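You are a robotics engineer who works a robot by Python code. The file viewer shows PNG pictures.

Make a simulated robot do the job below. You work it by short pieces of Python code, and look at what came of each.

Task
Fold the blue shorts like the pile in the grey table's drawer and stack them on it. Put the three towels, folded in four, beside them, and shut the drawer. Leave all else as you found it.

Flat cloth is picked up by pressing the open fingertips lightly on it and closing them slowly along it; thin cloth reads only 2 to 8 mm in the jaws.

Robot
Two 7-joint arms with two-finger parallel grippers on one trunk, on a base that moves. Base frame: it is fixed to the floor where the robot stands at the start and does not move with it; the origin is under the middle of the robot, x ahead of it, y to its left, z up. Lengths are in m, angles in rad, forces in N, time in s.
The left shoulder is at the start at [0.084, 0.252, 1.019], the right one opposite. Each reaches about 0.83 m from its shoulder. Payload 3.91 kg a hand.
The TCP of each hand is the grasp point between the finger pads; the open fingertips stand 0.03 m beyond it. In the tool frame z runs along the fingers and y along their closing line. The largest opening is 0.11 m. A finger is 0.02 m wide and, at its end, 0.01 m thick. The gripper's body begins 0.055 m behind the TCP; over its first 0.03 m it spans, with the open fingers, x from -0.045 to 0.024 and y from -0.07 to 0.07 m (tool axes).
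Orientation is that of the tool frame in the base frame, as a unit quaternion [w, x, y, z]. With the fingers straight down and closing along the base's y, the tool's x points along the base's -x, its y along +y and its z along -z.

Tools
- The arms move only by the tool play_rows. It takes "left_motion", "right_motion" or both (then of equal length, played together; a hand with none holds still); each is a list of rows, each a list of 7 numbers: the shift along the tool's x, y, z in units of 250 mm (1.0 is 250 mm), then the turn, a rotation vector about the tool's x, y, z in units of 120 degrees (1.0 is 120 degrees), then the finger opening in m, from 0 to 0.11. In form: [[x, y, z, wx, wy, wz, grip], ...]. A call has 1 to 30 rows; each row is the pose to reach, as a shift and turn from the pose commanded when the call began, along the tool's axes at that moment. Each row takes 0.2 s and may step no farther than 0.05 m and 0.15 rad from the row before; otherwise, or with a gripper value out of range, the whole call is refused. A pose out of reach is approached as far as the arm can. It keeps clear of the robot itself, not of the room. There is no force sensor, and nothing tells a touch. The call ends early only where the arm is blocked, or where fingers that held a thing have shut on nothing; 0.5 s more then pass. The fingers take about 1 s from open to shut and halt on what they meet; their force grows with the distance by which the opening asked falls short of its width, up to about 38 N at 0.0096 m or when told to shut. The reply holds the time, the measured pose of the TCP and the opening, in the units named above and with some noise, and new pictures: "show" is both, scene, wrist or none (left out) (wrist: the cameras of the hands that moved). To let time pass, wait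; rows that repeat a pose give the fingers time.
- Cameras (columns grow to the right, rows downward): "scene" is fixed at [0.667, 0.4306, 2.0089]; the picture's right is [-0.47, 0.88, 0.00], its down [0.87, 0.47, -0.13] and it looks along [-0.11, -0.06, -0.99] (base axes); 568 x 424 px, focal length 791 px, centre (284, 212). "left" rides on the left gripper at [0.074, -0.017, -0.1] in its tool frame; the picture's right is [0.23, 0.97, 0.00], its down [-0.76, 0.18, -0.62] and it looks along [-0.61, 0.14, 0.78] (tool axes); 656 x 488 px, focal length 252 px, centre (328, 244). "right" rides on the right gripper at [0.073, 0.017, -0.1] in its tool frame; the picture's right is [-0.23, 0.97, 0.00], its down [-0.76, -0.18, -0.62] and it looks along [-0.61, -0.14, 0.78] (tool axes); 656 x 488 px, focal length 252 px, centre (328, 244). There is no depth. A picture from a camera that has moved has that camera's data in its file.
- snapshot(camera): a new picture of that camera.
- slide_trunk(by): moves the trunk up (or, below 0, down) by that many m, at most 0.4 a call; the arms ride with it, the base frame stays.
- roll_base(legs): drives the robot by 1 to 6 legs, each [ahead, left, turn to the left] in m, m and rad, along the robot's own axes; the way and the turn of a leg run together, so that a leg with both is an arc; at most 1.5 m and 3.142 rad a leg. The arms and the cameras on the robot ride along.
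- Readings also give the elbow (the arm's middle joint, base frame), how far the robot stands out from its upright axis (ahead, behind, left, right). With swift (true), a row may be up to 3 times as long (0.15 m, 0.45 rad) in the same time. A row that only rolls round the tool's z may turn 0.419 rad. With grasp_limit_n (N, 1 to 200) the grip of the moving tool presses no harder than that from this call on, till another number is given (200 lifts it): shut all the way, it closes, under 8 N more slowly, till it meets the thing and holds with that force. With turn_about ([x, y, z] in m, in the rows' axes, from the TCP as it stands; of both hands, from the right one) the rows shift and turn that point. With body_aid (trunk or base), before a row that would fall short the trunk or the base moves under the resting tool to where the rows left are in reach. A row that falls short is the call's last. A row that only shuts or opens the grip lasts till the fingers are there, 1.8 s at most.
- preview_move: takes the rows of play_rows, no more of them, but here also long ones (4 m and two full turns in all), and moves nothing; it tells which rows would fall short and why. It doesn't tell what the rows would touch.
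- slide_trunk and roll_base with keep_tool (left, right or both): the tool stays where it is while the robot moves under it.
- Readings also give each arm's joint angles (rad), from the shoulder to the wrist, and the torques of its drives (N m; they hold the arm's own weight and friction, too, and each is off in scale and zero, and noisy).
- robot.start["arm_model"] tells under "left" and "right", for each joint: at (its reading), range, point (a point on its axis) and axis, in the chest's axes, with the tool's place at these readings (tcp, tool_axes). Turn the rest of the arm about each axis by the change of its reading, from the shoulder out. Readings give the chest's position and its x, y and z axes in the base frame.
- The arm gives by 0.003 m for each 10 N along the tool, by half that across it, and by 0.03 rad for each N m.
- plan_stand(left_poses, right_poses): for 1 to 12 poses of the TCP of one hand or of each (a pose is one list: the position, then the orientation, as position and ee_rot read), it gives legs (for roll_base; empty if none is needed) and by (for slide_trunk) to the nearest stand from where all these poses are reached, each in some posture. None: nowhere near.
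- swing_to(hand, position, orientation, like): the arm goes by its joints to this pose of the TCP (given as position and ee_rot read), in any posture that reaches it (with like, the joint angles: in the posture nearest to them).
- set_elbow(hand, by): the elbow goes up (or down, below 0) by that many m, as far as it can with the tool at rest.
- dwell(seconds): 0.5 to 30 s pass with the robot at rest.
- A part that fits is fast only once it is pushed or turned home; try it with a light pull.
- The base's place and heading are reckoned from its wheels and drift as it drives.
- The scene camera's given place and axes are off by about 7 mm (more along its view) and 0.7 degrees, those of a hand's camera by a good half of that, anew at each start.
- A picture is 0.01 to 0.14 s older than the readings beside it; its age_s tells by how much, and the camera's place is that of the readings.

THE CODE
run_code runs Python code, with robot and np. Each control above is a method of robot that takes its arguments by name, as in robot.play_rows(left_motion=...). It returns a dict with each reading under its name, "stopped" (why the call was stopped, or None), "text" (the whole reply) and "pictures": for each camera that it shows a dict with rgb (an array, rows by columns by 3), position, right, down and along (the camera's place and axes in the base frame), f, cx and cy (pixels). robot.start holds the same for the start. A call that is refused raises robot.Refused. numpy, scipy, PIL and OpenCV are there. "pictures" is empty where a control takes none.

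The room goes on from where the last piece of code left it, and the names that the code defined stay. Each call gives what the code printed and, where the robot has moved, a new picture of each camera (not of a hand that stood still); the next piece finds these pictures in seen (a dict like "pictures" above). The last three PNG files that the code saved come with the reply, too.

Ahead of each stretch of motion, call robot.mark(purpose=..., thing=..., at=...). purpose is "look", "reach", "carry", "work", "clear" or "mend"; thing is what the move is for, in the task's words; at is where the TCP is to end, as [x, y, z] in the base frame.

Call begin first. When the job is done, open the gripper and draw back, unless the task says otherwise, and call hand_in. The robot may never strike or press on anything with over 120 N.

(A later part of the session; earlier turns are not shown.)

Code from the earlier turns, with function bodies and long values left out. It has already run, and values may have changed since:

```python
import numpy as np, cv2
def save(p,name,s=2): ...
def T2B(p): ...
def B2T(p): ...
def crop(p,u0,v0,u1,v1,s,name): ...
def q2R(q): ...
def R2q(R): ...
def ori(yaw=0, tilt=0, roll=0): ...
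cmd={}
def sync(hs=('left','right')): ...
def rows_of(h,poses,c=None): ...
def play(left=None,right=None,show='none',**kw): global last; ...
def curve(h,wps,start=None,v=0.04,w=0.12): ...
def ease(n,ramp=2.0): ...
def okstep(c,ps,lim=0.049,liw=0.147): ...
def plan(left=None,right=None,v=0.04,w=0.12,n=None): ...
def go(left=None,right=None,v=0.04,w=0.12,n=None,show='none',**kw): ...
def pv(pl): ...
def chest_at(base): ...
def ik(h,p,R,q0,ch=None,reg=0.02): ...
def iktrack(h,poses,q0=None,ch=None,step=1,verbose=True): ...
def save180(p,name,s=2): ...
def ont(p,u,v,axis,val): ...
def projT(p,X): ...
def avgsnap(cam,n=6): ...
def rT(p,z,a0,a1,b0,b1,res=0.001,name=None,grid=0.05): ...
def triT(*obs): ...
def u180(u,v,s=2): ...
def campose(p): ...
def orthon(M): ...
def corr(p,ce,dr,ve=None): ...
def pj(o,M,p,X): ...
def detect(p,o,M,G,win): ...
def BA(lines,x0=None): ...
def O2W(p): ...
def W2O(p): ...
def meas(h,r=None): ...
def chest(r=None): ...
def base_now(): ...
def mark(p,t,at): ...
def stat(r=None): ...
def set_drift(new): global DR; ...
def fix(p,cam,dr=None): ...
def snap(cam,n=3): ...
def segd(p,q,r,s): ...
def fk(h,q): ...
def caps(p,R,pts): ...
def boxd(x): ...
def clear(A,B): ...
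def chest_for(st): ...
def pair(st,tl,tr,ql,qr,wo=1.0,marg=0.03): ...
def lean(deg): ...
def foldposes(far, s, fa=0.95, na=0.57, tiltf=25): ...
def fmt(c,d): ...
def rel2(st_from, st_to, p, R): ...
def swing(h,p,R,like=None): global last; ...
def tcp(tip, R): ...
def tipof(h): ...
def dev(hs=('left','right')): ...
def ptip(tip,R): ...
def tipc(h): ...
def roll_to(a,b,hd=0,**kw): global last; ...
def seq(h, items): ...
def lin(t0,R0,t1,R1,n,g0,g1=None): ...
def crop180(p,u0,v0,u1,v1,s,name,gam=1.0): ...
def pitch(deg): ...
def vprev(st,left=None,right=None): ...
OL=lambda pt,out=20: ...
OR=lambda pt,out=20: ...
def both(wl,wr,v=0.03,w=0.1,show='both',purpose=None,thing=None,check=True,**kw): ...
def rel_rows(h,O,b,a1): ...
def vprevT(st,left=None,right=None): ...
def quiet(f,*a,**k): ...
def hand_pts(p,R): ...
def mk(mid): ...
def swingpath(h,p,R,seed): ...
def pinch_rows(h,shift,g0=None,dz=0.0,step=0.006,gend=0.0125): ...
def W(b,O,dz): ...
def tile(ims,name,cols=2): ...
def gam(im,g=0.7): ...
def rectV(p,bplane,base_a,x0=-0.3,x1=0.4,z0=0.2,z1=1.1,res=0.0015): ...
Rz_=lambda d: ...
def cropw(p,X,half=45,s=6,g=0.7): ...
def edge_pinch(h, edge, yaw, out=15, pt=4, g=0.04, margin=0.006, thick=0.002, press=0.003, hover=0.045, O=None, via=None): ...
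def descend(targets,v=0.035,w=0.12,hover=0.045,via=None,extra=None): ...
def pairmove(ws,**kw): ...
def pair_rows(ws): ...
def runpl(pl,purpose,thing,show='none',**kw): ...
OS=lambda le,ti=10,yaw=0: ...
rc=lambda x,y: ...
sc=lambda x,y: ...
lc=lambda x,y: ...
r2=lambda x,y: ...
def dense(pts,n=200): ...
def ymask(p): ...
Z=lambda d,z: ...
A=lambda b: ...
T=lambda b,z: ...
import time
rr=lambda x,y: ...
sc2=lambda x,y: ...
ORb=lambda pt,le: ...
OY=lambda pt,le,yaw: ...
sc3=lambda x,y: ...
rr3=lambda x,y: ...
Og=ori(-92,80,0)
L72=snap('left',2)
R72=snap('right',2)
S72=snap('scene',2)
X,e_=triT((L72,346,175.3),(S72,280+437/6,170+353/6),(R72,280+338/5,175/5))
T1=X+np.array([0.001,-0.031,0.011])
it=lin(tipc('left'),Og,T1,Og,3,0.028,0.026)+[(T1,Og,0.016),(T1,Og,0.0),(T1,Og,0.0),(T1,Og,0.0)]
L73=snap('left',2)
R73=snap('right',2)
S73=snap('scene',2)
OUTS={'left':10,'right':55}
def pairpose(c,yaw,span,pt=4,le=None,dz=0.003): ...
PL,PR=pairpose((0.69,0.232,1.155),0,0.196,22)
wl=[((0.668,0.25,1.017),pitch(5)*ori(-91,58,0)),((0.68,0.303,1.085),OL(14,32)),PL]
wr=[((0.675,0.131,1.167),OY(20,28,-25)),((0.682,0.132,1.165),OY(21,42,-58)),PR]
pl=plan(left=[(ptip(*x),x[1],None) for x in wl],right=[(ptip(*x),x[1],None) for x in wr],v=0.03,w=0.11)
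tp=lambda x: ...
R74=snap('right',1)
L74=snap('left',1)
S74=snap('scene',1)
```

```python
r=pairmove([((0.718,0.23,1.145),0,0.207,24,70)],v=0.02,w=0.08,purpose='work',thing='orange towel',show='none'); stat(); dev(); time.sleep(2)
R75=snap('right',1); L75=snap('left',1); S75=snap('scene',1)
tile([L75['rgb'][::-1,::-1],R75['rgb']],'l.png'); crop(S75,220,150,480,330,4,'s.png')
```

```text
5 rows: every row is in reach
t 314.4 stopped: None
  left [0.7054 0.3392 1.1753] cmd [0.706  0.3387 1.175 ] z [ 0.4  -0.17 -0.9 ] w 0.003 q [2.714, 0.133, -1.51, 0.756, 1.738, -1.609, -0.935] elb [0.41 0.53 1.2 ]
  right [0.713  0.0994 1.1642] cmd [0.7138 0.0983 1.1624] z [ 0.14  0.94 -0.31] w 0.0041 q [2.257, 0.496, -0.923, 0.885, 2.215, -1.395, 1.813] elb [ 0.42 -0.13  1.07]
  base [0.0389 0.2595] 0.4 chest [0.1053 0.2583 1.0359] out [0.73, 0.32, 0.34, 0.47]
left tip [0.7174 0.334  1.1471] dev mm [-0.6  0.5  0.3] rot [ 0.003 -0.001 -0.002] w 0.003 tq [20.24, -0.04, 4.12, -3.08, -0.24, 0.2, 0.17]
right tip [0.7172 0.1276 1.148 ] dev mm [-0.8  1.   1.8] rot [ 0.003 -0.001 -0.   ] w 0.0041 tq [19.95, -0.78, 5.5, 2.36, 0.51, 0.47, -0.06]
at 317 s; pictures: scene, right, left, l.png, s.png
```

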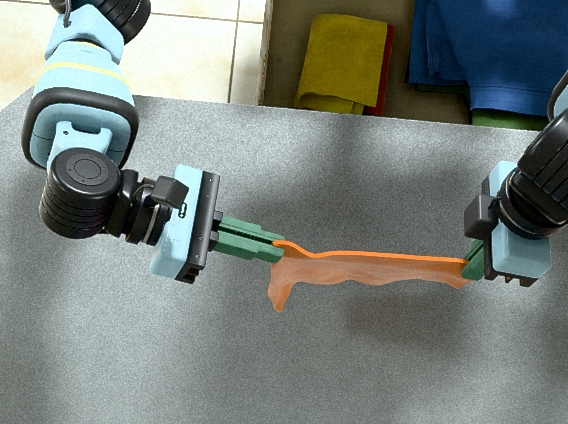

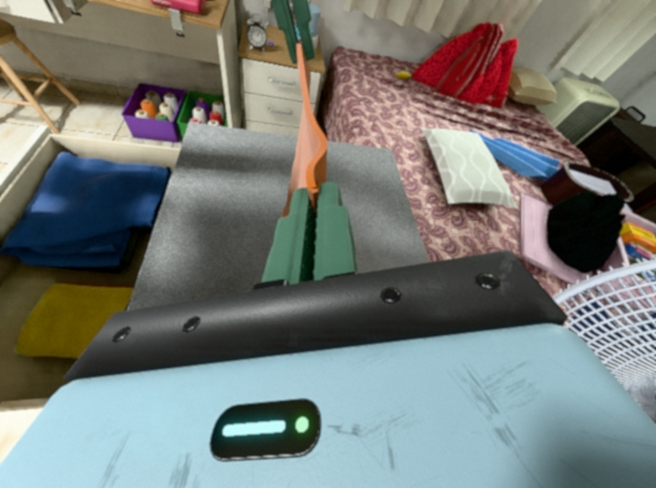

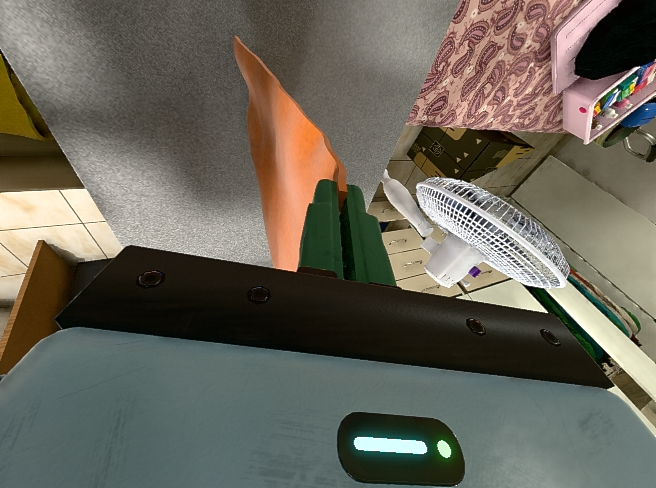

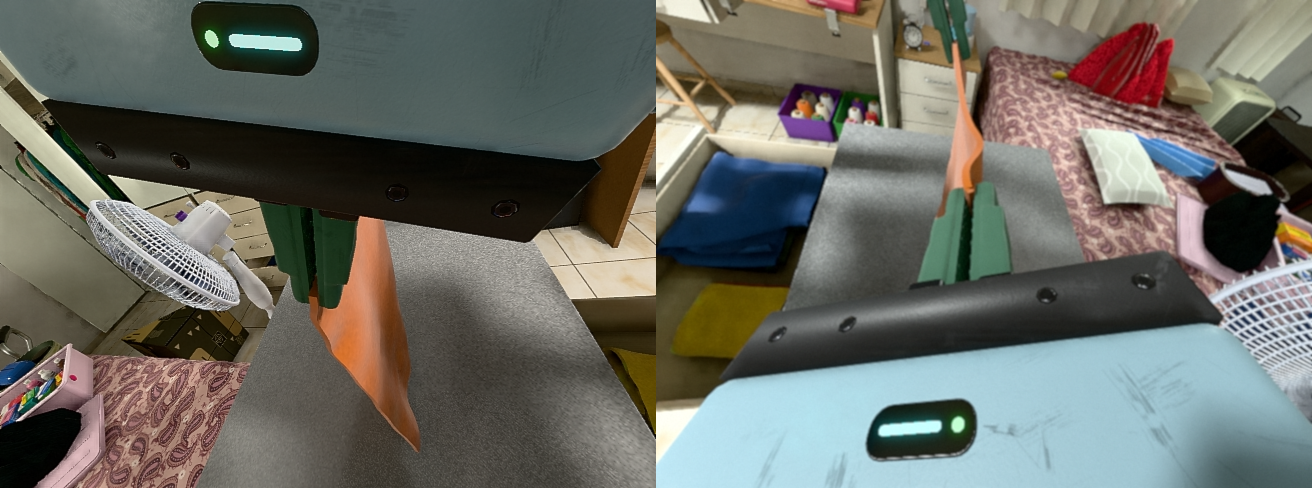

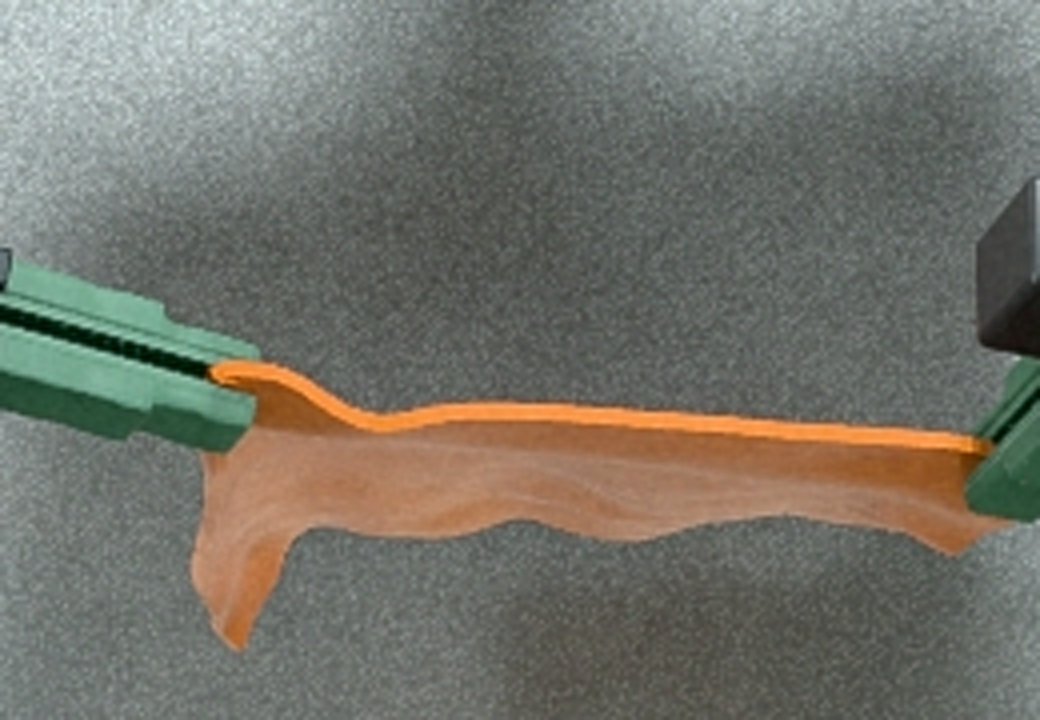

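```python
r=pairmove([((0.675,0.238,1.095),0,0.207,23,70),((0.62,0.245,1.045),0,0.207,21,68),((0.468,0.25,0.955),0,0.207,13,62)],v=0.028,purpose='work',thing='orange towel',show='none'); stat()
R76=snap('right',2); L76=snap('left',2); S76=snap('scene',3)
rT(S76,0.802,0.42,0.78,0.02,0.46,0.0005,'s.png')
tile([rT(L76,0.804,0.48,0.76,0.15,0.45,0.0005),rT(R76,0.801,0.48,0.76,0.05,0.35,0.0005)],'l.png')
tile([L76['rgb'][::-1,::-1],R76['rgb']],'r.png')
```

```text
13 rows: every row is in reach
t 320.4 stopped: None
  left [0.4612 0.3589 0.9869] cmd [0.4614 0.3587 0.9868] z [ 0.23 -0.17 -0.96] w 0.003 q [2.602, 0.677, -1.543, 2.176, 1.796, -1.431, -0.066] elb [0.37 0.7  1.14]
  right [0.4643 0.1213 0.9773] cmd [0.4648 0.12   0.9767] z [ 0.11  0.88 -0.46] w 0.0041 q [1.813, 1.173, -1.019, 2.258, 2.091, -0.822, 2.349] elb [ 0.27 -0.29  0.98]
  base [0.0389 0.2595] 0.4 chest [0.1053 0.2581 1.0354] out [0.48, 0.32, 0.5, 0.62]
at 321 s; pictures: scene, right, left, s.png, l.png, r.png
```

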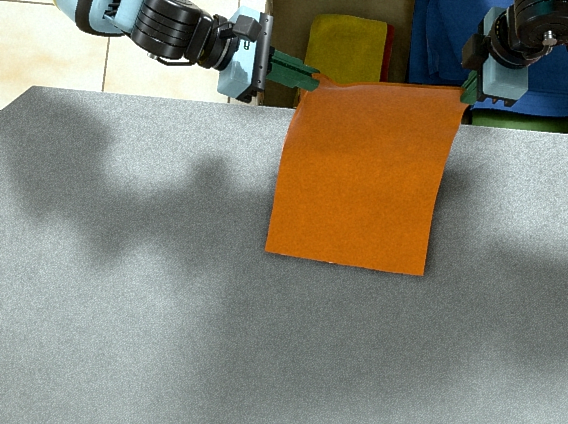

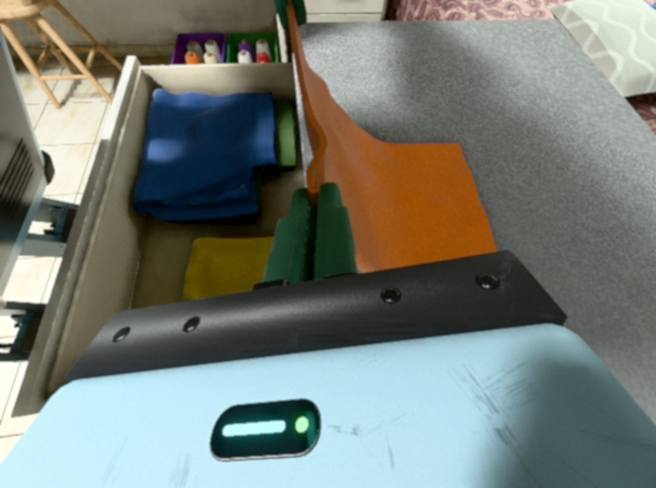

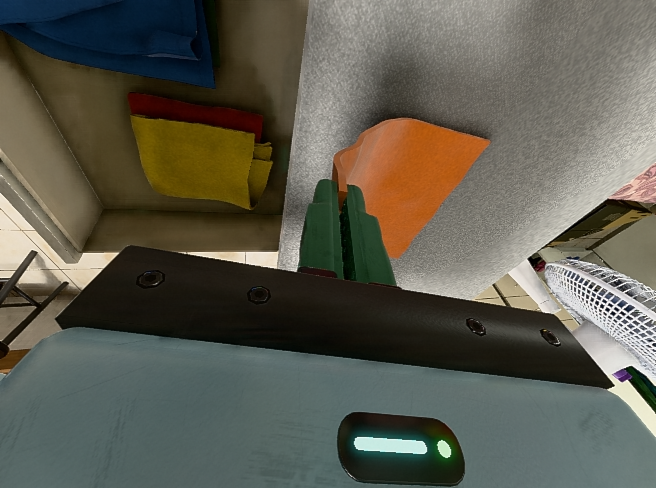

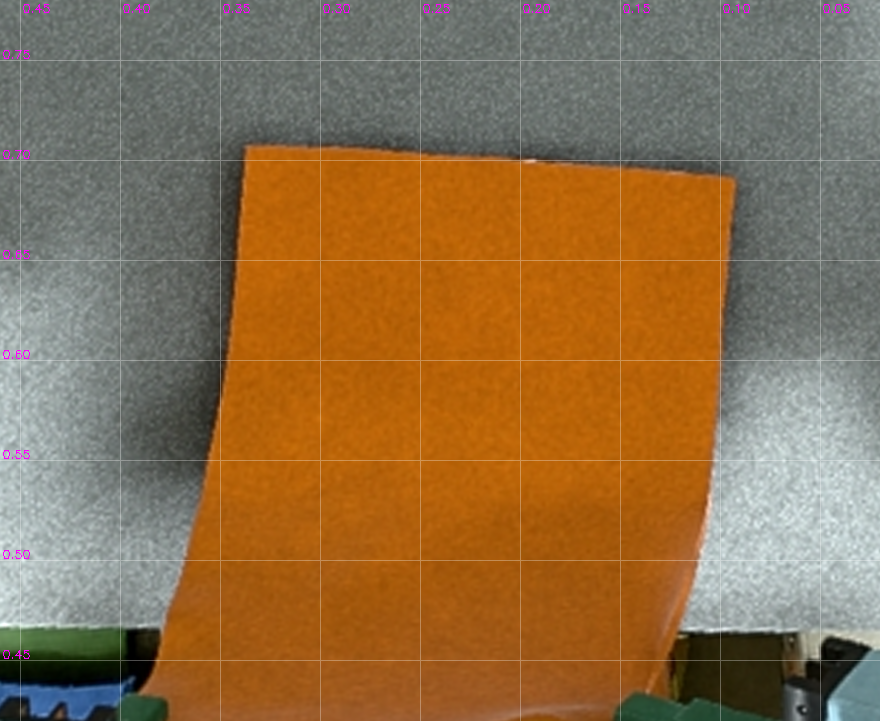

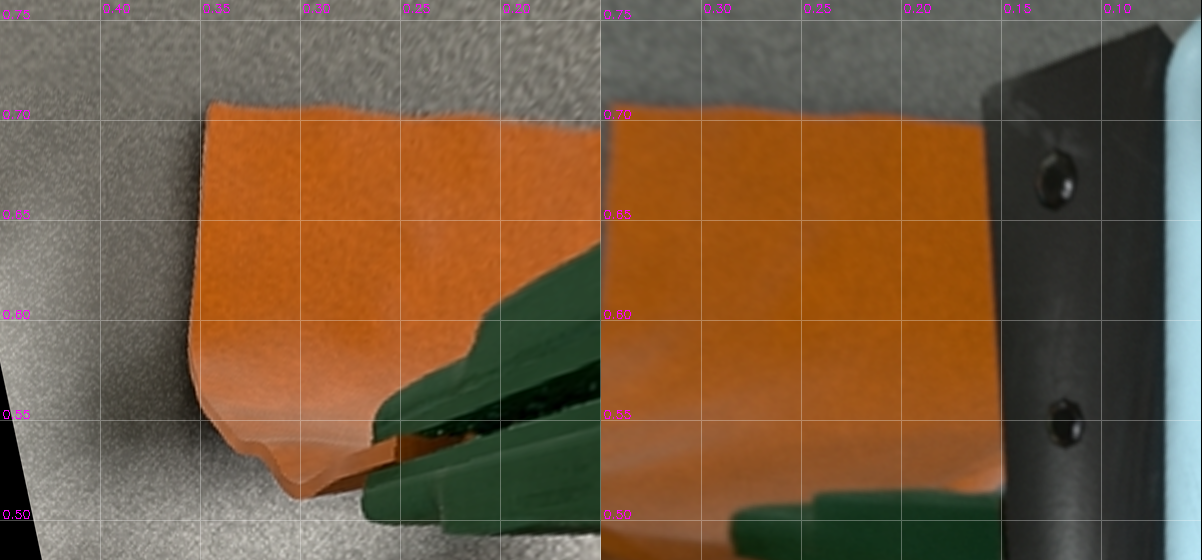

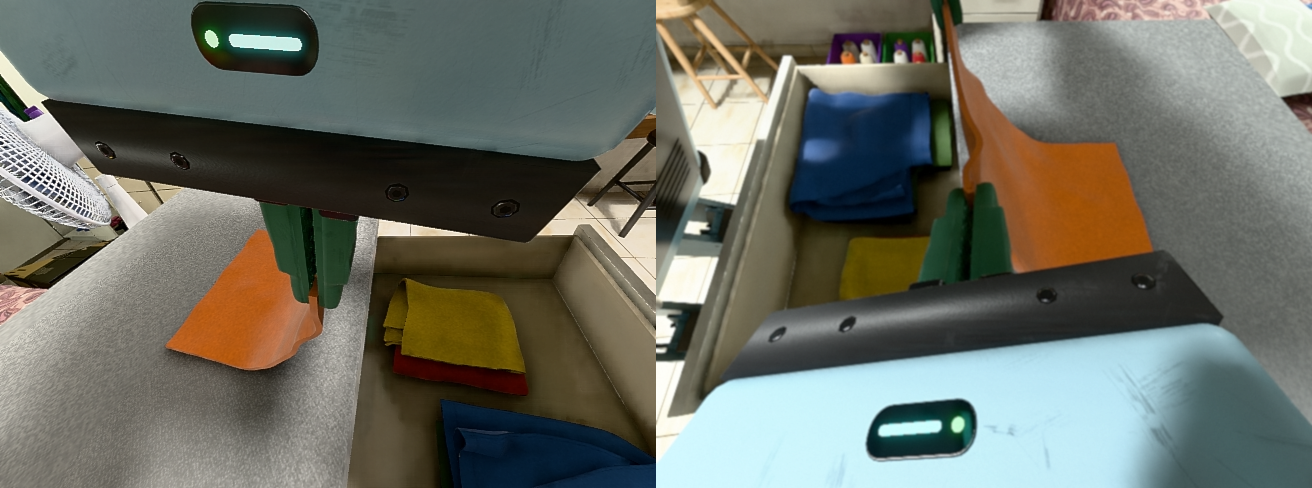

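```python
r=pairmove([((0.532,0.24,0.935),-2,0.207,2,58),((0.605,0.233,0.878),-3.5,0.207,-7,54),((0.673,0.228,0.820),-3.9,0.207,-13,50)],v=0.024,purpose='work',thing='orange towel',show='none'); stat()
R77=snap('right',2); L77=snap('left',2); S77=snap('scene',3)
rT(S77,0.805,0.48,0.76,0.02,0.42,0.0004,'s.png')
tile([L77['rgb'][::-1,::-1],R77['rgb']],'r.png')
```

```text
13 rows: every row is in reach
t 324.1 stopped: None
  left [0.6874 0.3364 0.8518] cmd [0.687  0.336  0.8518] z [-0.23 -0.16 -0.96] w 0.003 q [2.203, 0.07, -1.623, 0.632, 1.894, -1.679, -1.049] elb [0.45 0.5  1.03]
  right [0.6686 0.1026 0.8481] cmd [0.6687 0.1015 0.8468] z [-0.09  0.78 -0.62] w 0.0041 q [1.892, 0.625, -1.234, 1.162, 2.142, -1.318, 2.152] elb [ 0.4  -0.16  0.96]
  base [0.0389 0.2595] 0.4 chest [0.1052 0.2581 1.0361] out [0.75, 0.32, 0.32, 0.5]
at 324 s; pictures: scene, right, left, s.png, r.png
```

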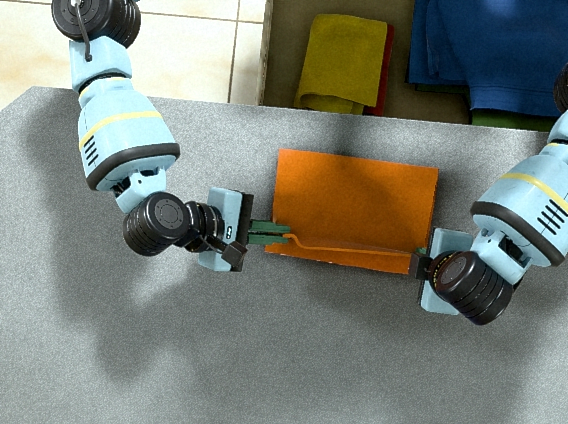

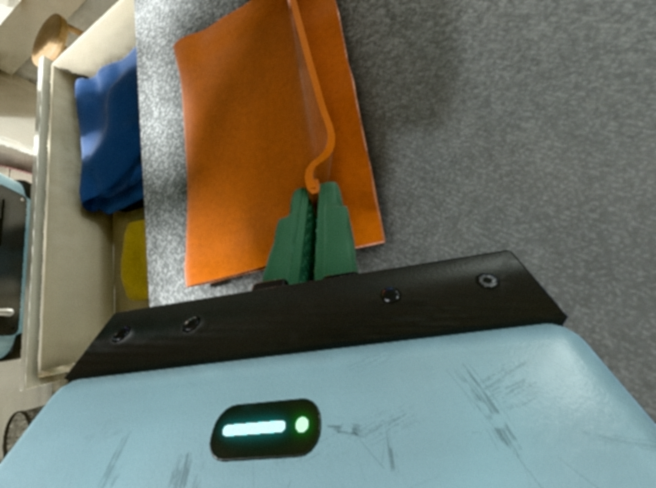

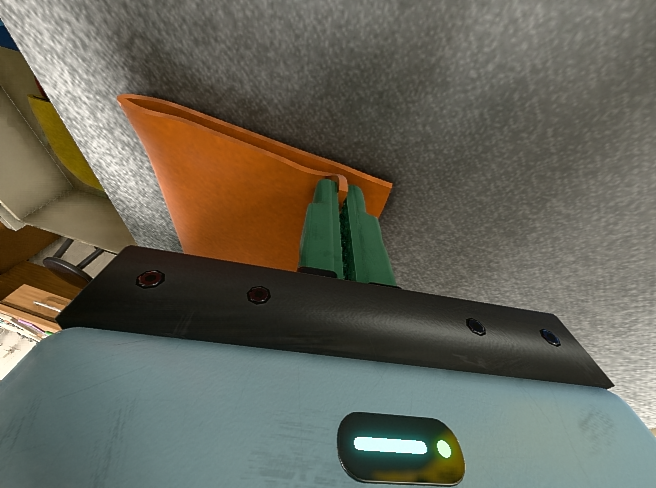

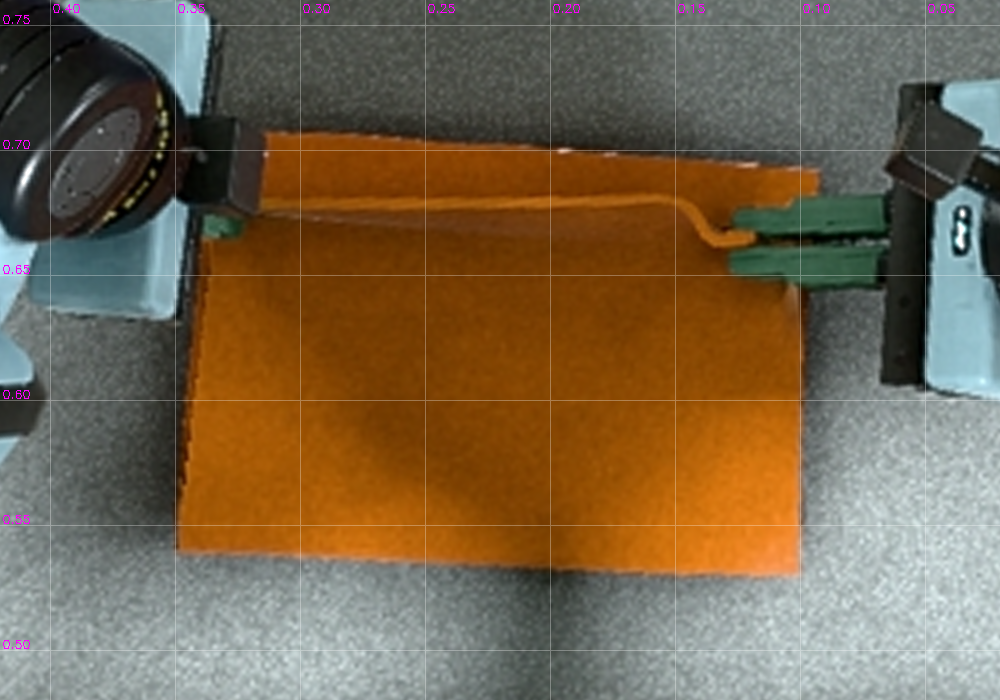

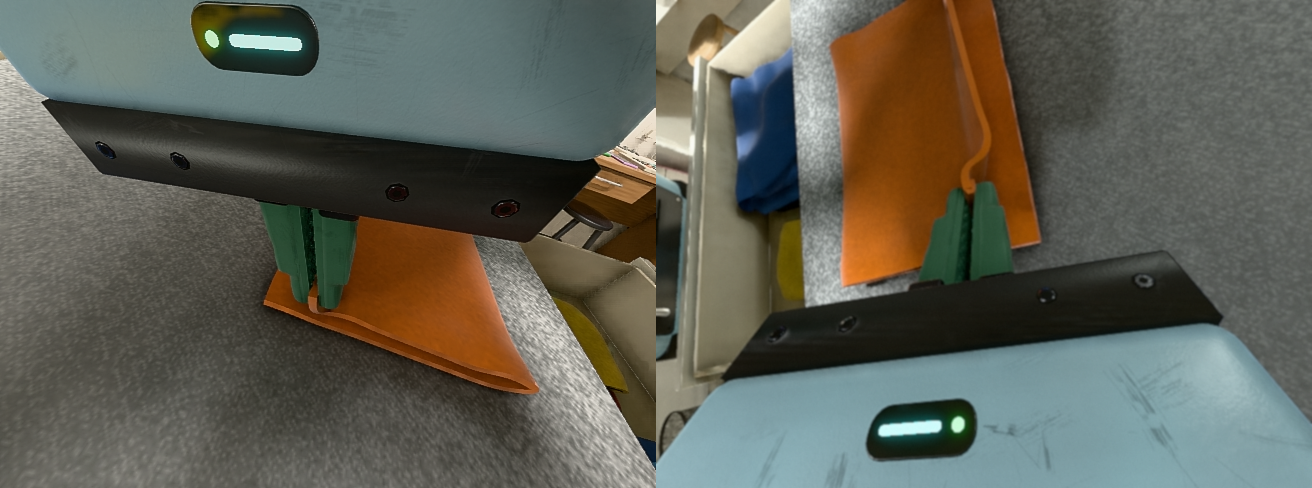

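```python
OUTS['right']=47
yw=-3.9; f=np.array([np.cos(np.radians(yw)),np.sin(np.radians(yw)),0]); c0=np.array([0.673,0.228,0])
Z=lambda d,z:c0+f*d+[0,0,z]
r=runpl(pair_rows([(Z(0.0,0.816),yw,0.207,-12,0,1),(Z(0.001,0.815),yw,0.207,-10,0.022,2),(Z(0.05,0.813),yw,0.207,8,0.022,5),(Z(0.052,0.875),yw,0.23,12,0.03,3)]),'clear','orange towel'); stat()
R78=snap('right',2); L78=snap('left',2); S78=snap('scene',3)
rT(S78,0.805,0.48,0.76,0.02,0.42,0.0004,'s.png')
tile([L78['rgb'][::-1,::-1],R78['rgb']],'r.png'); rT(L78,0.807,0.48,0.76,0.1,0.42,0.0004,'l.png')
```

```text
11 rows: every row is in reach
t 326.8 stopped: None
  left [0.7266 0.3447 0.9069] cmd [0.7269 0.3448 0.9069] z [ 0.2  -0.18 -0.96] w 0.03 q [2.34, 0.264, -1.679, 1.028, 1.744, -1.33, -0.897] elb [0.45 0.57 1.08]
  right [0.7113 0.0889 0.9043] cmd [0.7113 0.0881 0.903 ] z [ 0.19  0.72 -0.66] w 0.03 q [1.99, 0.67, -1.22, 1.244, 1.972, -1.152, 1.997] elb [ 0.4  -0.18  0.98]
  base [0.0389 0.2595] 0.4 chest [0.1057 0.2581 1.0349] out [0.73, 0.32, 0.38, 0.51]
at 327 s; pictures: scene, right, left, s.png, r.png, l.png
```

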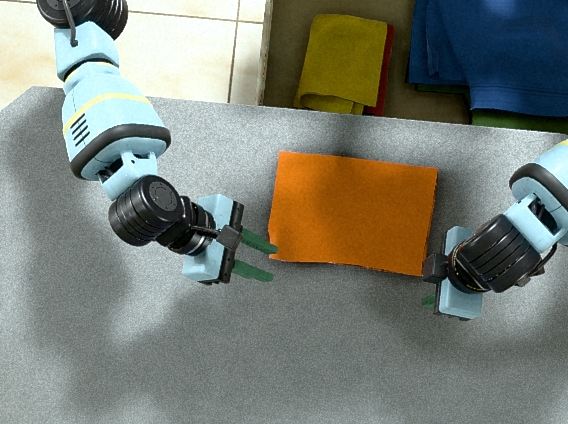

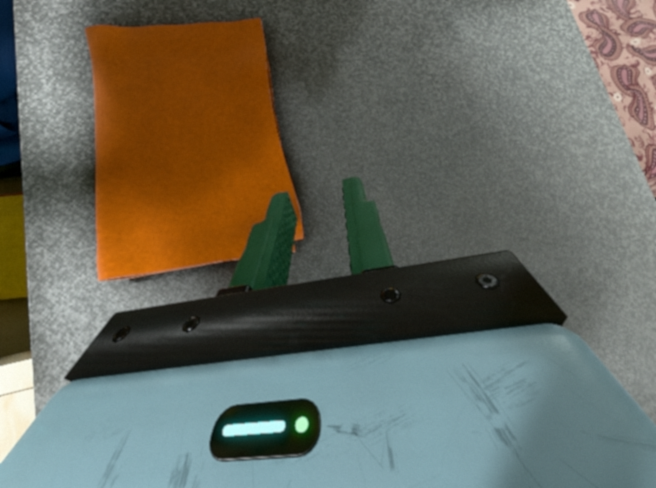

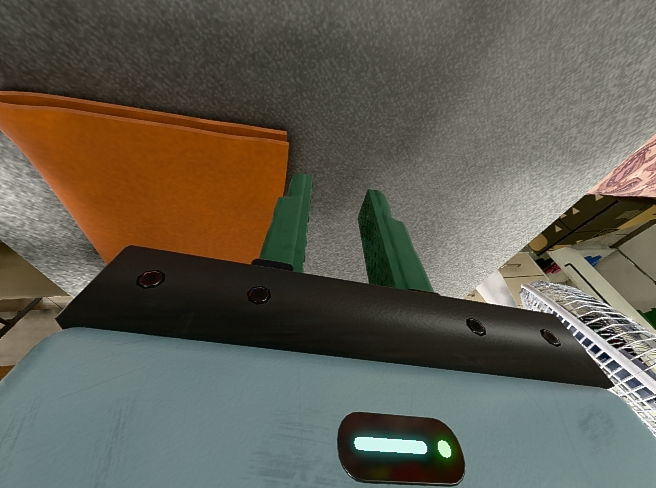

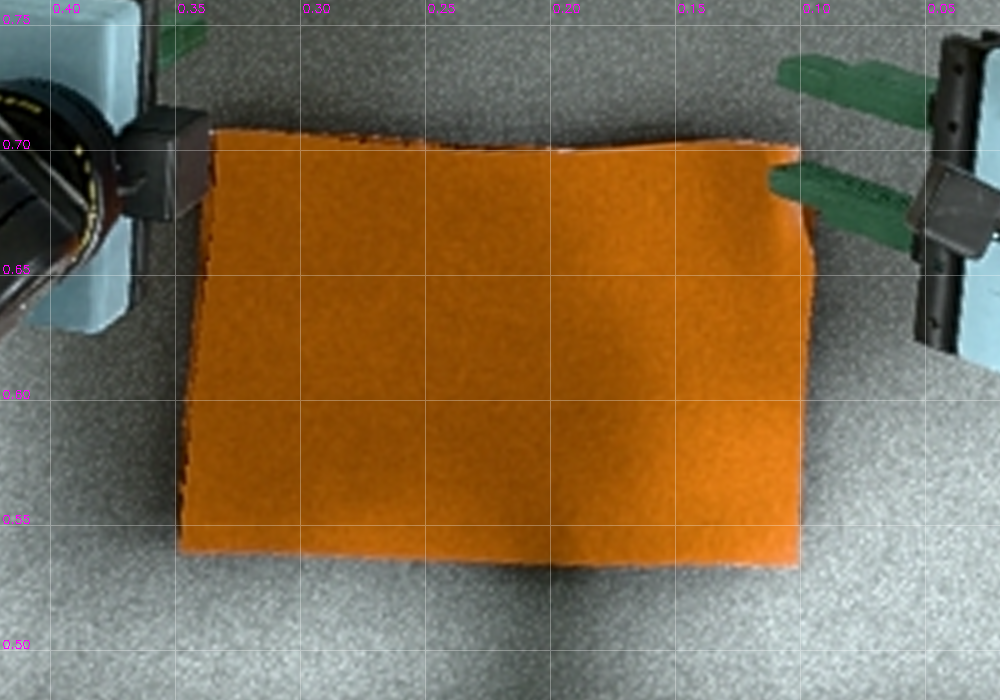

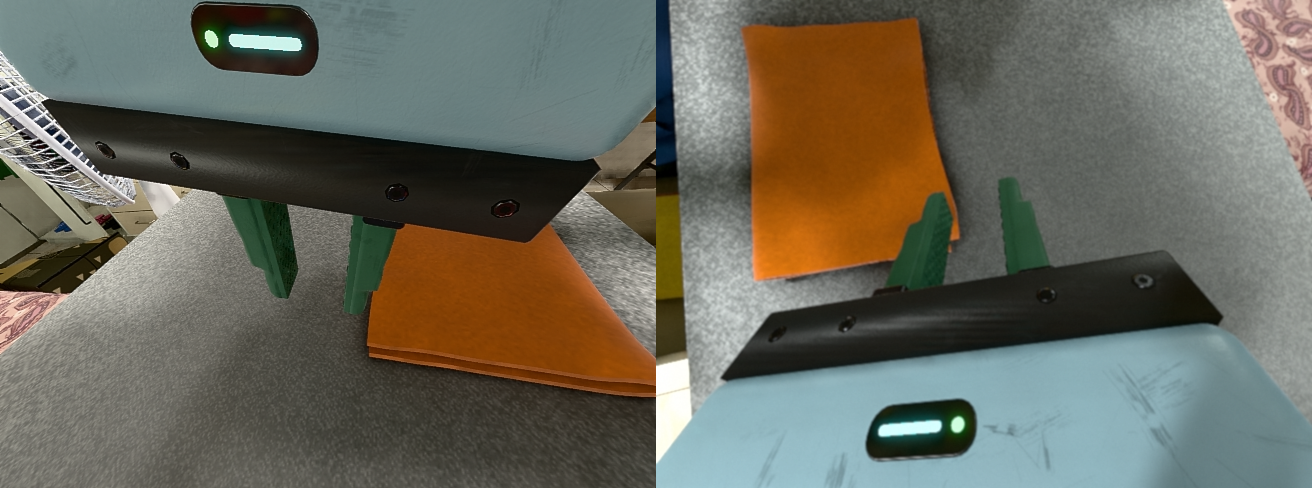

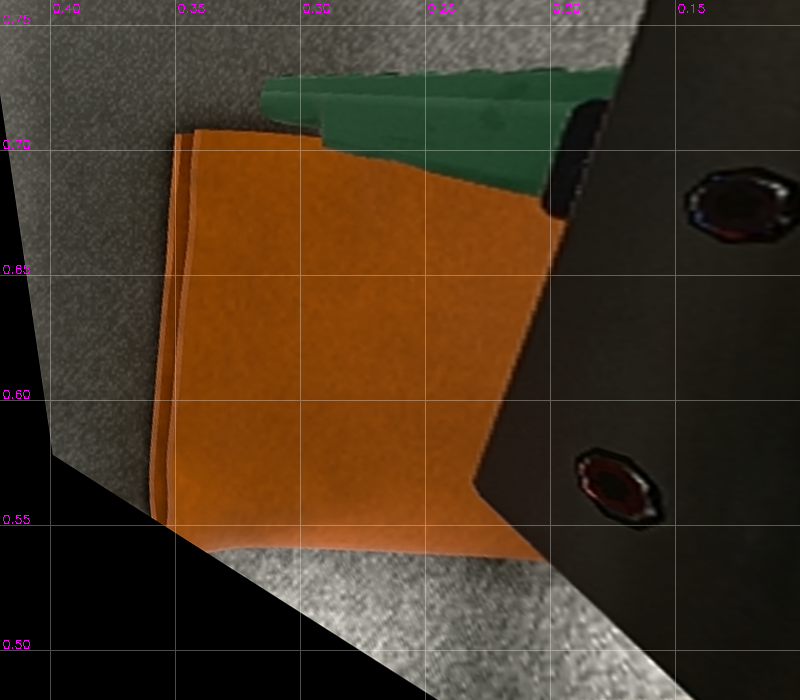

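```python
Oe=OS(-6.5,12,-3)
p,R,n=edge_pinch('right',(0.624,0.346),-93,g=0.045,thick=0.0035,O=Oe); print(p)
pl=plan(right=[(np.array([0.67,0.21,0.915]),OY(12,20,-48),0.045),(p+[0,0,0.035],R,0.045)],left=[(np.array([0.66,0.50,0.96]),ori(-80,15,0),0.03),(np.array([0.52,0.60,1.0]),ori(-70,18,0),0.04)],v=0.035,w=0.13)
print(min(np.linalg.norm(a[0]-b[0]) for a,b in zip(pl['left'],pl['right'])))
r=runpl({'right':pl['right'],'left':pl['left']},'reach','orange towel'); stat()
R79=snap('right',3); rT(R79,0.802,0.52,0.73,0.2,0.42,0.0003,'r.png',grid=0.02)
```

```text
[0.6171 0.3332 0.8288]
0.25925927415144645
16 rows: every row is in reach
t 330.5 stopped: None
  left [0.5195 0.6003 1.0002] cmd [0.52 0.6  1.  ] z [ 0.11 -0.28 -0.95] w 0.0389 q [2.553, 1.215, -1.56, 1.85, 1.967, -1.616, -0.527] elb [0.25 0.81 1.08]
  right [0.617  0.3337 0.8649] cmd [0.6171 0.3332 0.8638] z [ 0.2  -0.12 -0.97] w 0.0462 q [2.272, -0.126, -1.646, 1.107, 1.466, -1.587, 1.267] elb [0.45 0.08 1.06]
  base [0.0389 0.2595] 0.4 chest [0.1051 0.2582 1.0364] out [0.61, 0.32, 0.62, 0.31]
at 330 s; pictures: scene, right, left, r.png
```

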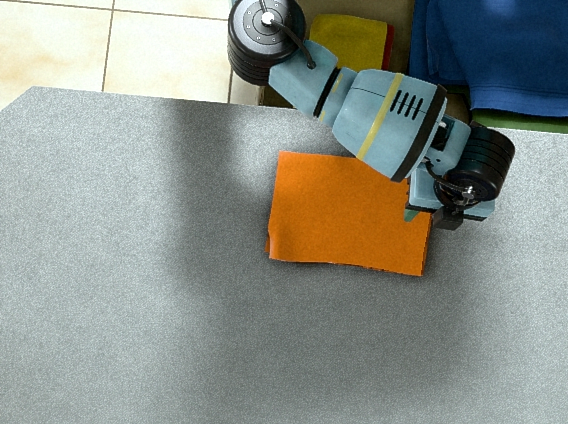

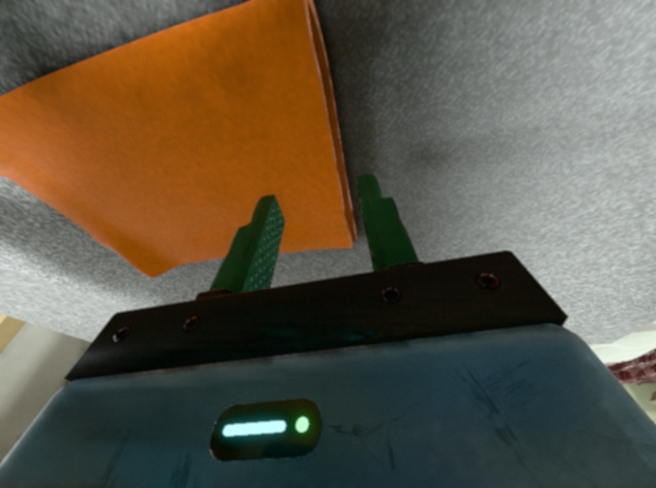

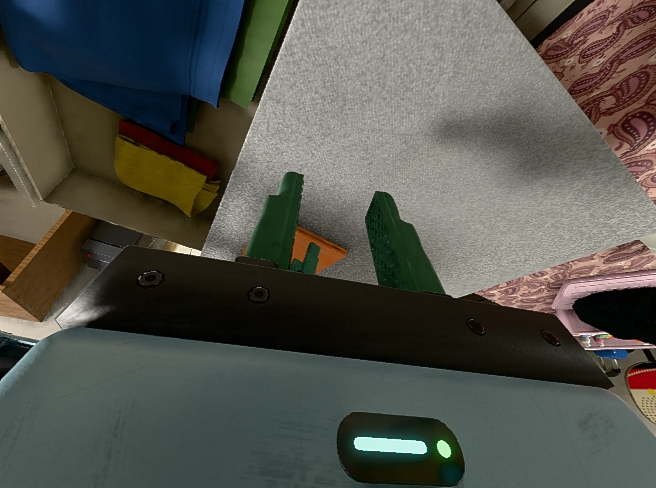

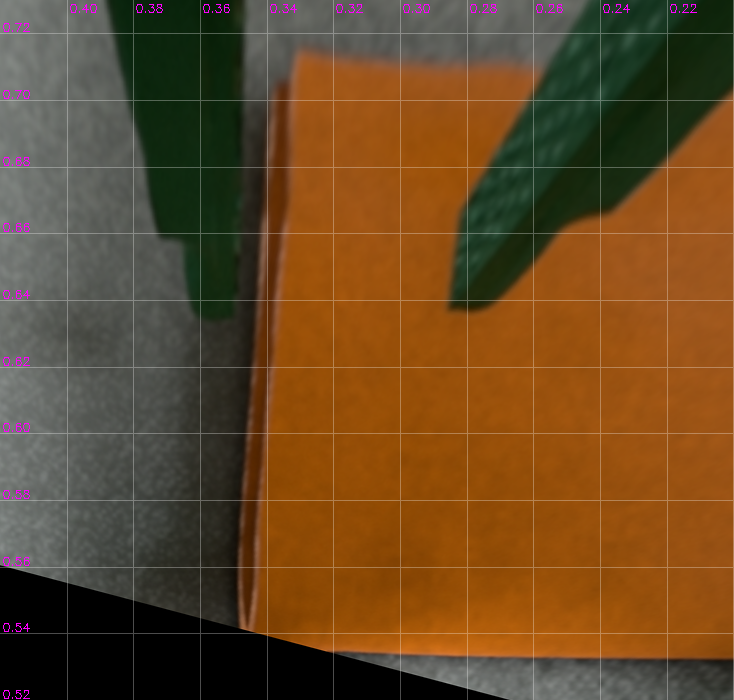

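```python
p,R,n=edge_pinch('right',(0.63,0.345),-93,g=0.045,thick=0.0035,O=Oe)
rows=[(p+[0,0,z],R,0.045) for z in (0.022,0.012,0.006,0.002,0)]
r=runpl({'right':rows},'reach','orange towel'); dev(('right',))
t0=tipc('right'); gs=[0.039,0.033,0.027,0.021,0.015,0.0,0.0,0.0]; it=[]
for i,g in enumerate(gs):
    le=-np.degrees(np.arcsin(0.0055/(max(g,0.014)+0.005))); it.append((t0+n*0.012*min(i+1,6)/6,OS(le,12,-3),g))
r=runpl({'right':seq('right',it)},'reach','orange towel'); dev(('right',))
R80=snap('right',2); save180(R80,'r.png')
```

```text
5 rows: every row is in reach
right tip [0.6286 0.3292 0.8015] dev mm [-0.6  0.7  3.5] rot [-0.003 -0.     0.004] w 0.0462 tq [15.25, 0.61, 6.51, -1.06, -0.19, 0.14, -0.08]
8 rows: every row is in reach
right tip [0.628  0.3201 0.8023] dev mm [-0.7  3.3  4.4] rot [ 0.01  -0.006  0.005] w 0.0115 tq [14.49, 2.53, 3.85, -2.31, -0.32, -1.15, -0.17]
at 334 s; pictures: scene, right, r.png
```

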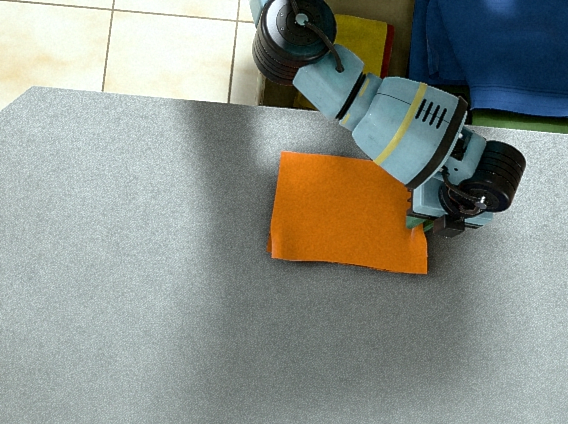

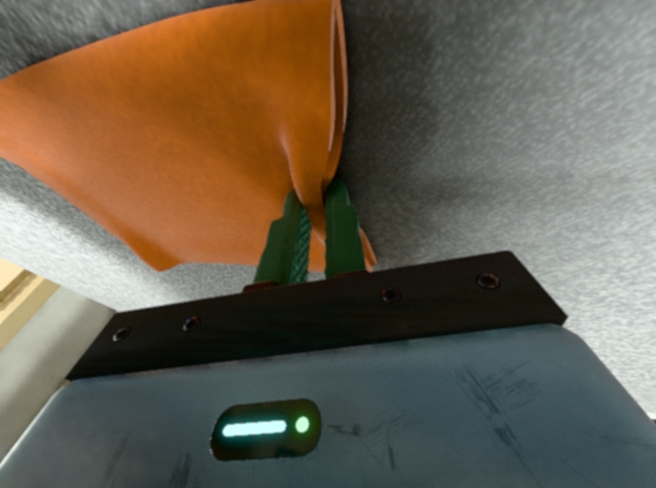

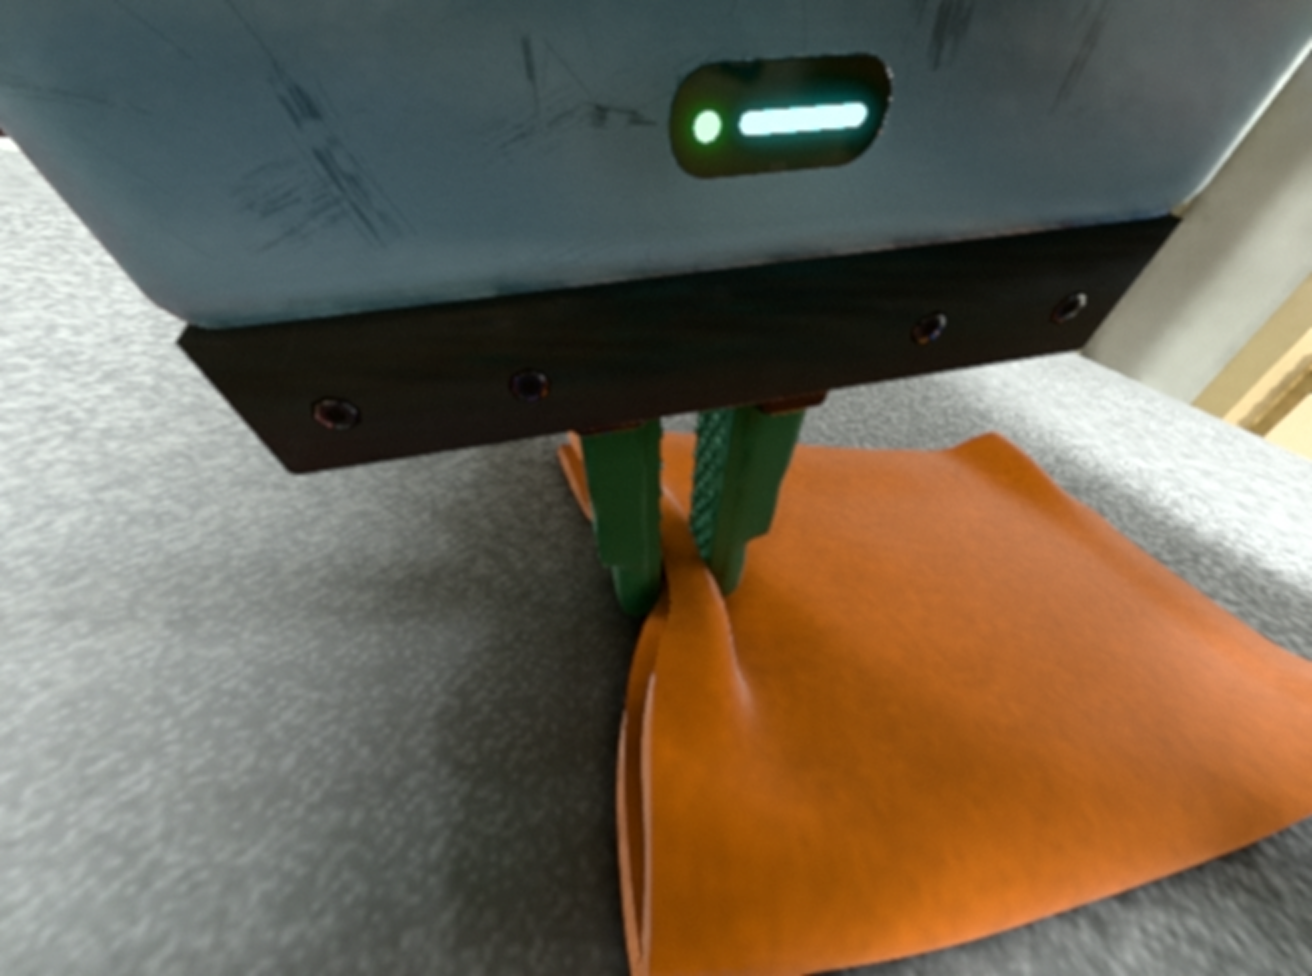

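```python
A=lambda b:0.629-(0.32-b)*0.04
T=lambda b,z:(A(b),b,z)
r=both(None,[(T(0.295,0.845),OS(-6,12,-3)),(T(0.224,0.89),OS(14,12,-3)),(T(0.179,0.868),OS(36,10,-3)),(T(0.143,0.832),OS(48,8,-3))],v=0.022,w=0.11,purpose='work',thing='orange towel',show='none'); stat()
R81=snap('right',2); S81=snap('scene',2); save180(R81,'r.png'); rT(S81,0.81,0.5,0.76,0.02,0.30,0.0004,'s.png')
```

```text
15 rows: every row is in reach
t 337.2 stopped: None
  left [0.5199 0.6002 1.0001] cmd [0.52 0.6  1.  ] z [ 0.11 -0.29 -0.95] w 0.0389 q [2.553, 1.213, -1.56, 1.848, 1.967, -1.618, -0.527] elb [0.25 0.81 1.08]
  right [0.6164 0.1218 0.853 ] cmd [0.6166 0.1212 0.8519] z [ 0.18  0.73 -0.66] w 0.0063 q [1.859, 0.852, -1.279, 1.723, 1.84, -0.922, 0.808] elb [ 0.36 -0.22  0.96]
  base [0.0389 0.2595] 0.4 chest [0.1053 0.2583 1.0364] out [0.61, 0.32, 0.62, 0.56]
at 337 s; pictures: scene, right, r.png, s.png
```

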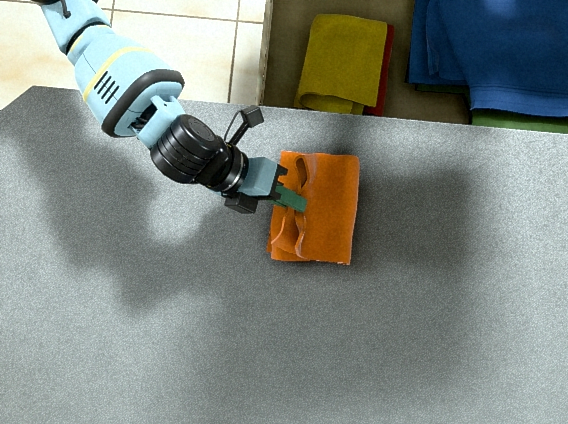

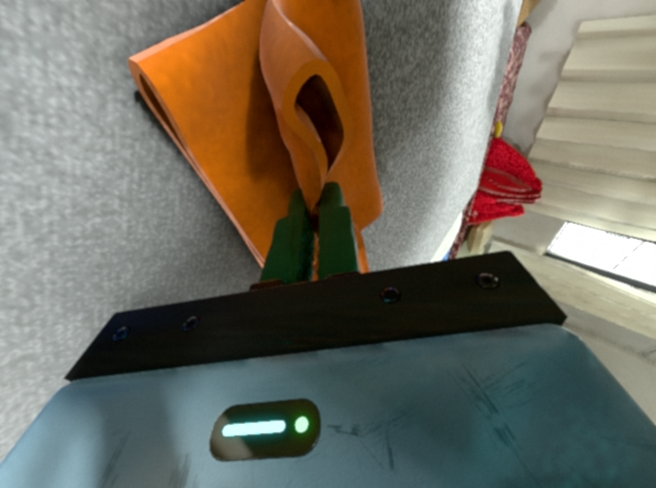

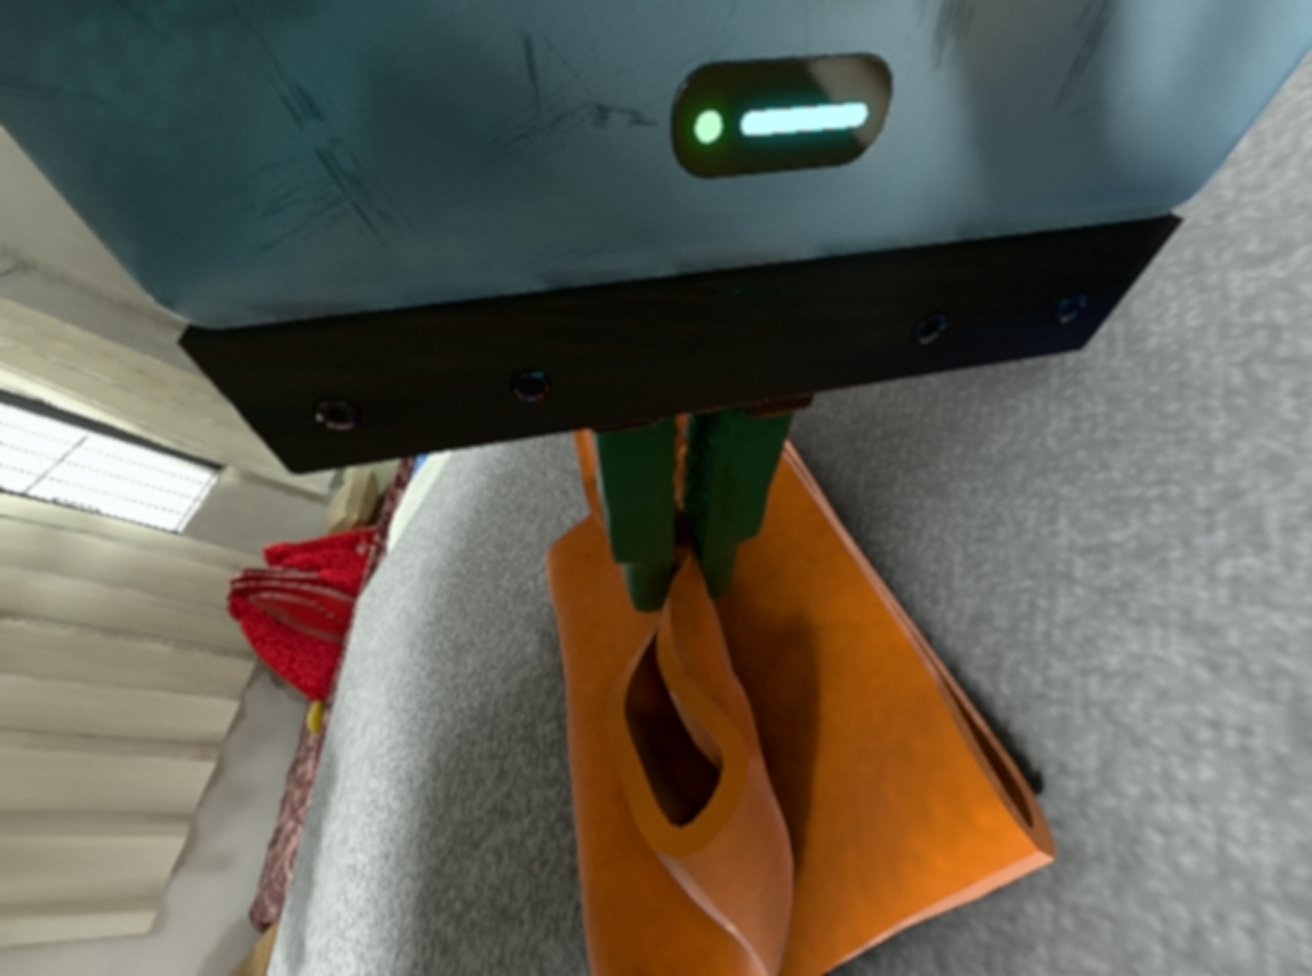

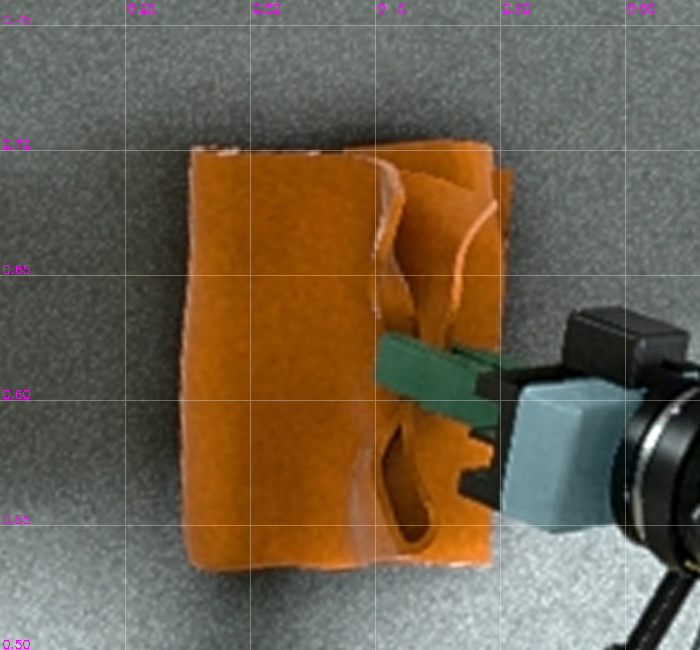

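```python
t0=tipc('right'); R0=cmd['right'][1]
it=[(T(0.139,0.828),OS(44,8,-3),0.0),(T(0.139,0.827),OS(42,8,-3),0.02),(T(0.138,0.826),OS(40,8,-3),0.02)]
it+=lin(T(0.138,0.826),OS(40,8,-3),T(0.082,0.821),OS(12,8,-3),5,0.02)+lin(T(0.082,0.821),OS(12,8,-3),(0.60,0.09,0.885),OS(4,8,10),3,0.03)
r=runpl({'right':seq('right',it)},'clear','orange towel'); stat()
R82=snap('right',2); S82=snap('scene',3); save180(R82,'r.png'); rT(S82,0.81,0.48,0.76,0.02,0.30,0.0004,'s.png'); rT(R82,0.812,0.48,0.76,0.02,0.30,0.0004,'rr.png')
```

```text
11 rows: every row is in reach
t 340.0 stopped: None
  left [0.5199 0.6002 1.0001] cmd [0.52 0.6  1.  ] z [ 0.1  -0.28 -0.95] w 0.0389 q [2.555, 1.213, -1.56, 1.847, 1.969, -1.62, -0.527] elb [0.25 0.81 1.08]
  right [0.5963 0.0879 0.9165] cmd [0.5962 0.0872 0.9146] z [ 0.13  0.09 -0.99] w 0.0303 q [2.267, 0.684, -1.461, 1.731, 1.606, -1.58, 0.883] elb [ 0.4  -0.18  1.05]
  base [0.0389 0.2595] 0.4 chest [0.1053 0.2585 1.0355] out [0.6, 0.32, 0.62, 0.51]
at 340 s; pictures: scene, right, r.png, s.png, rr.png
```

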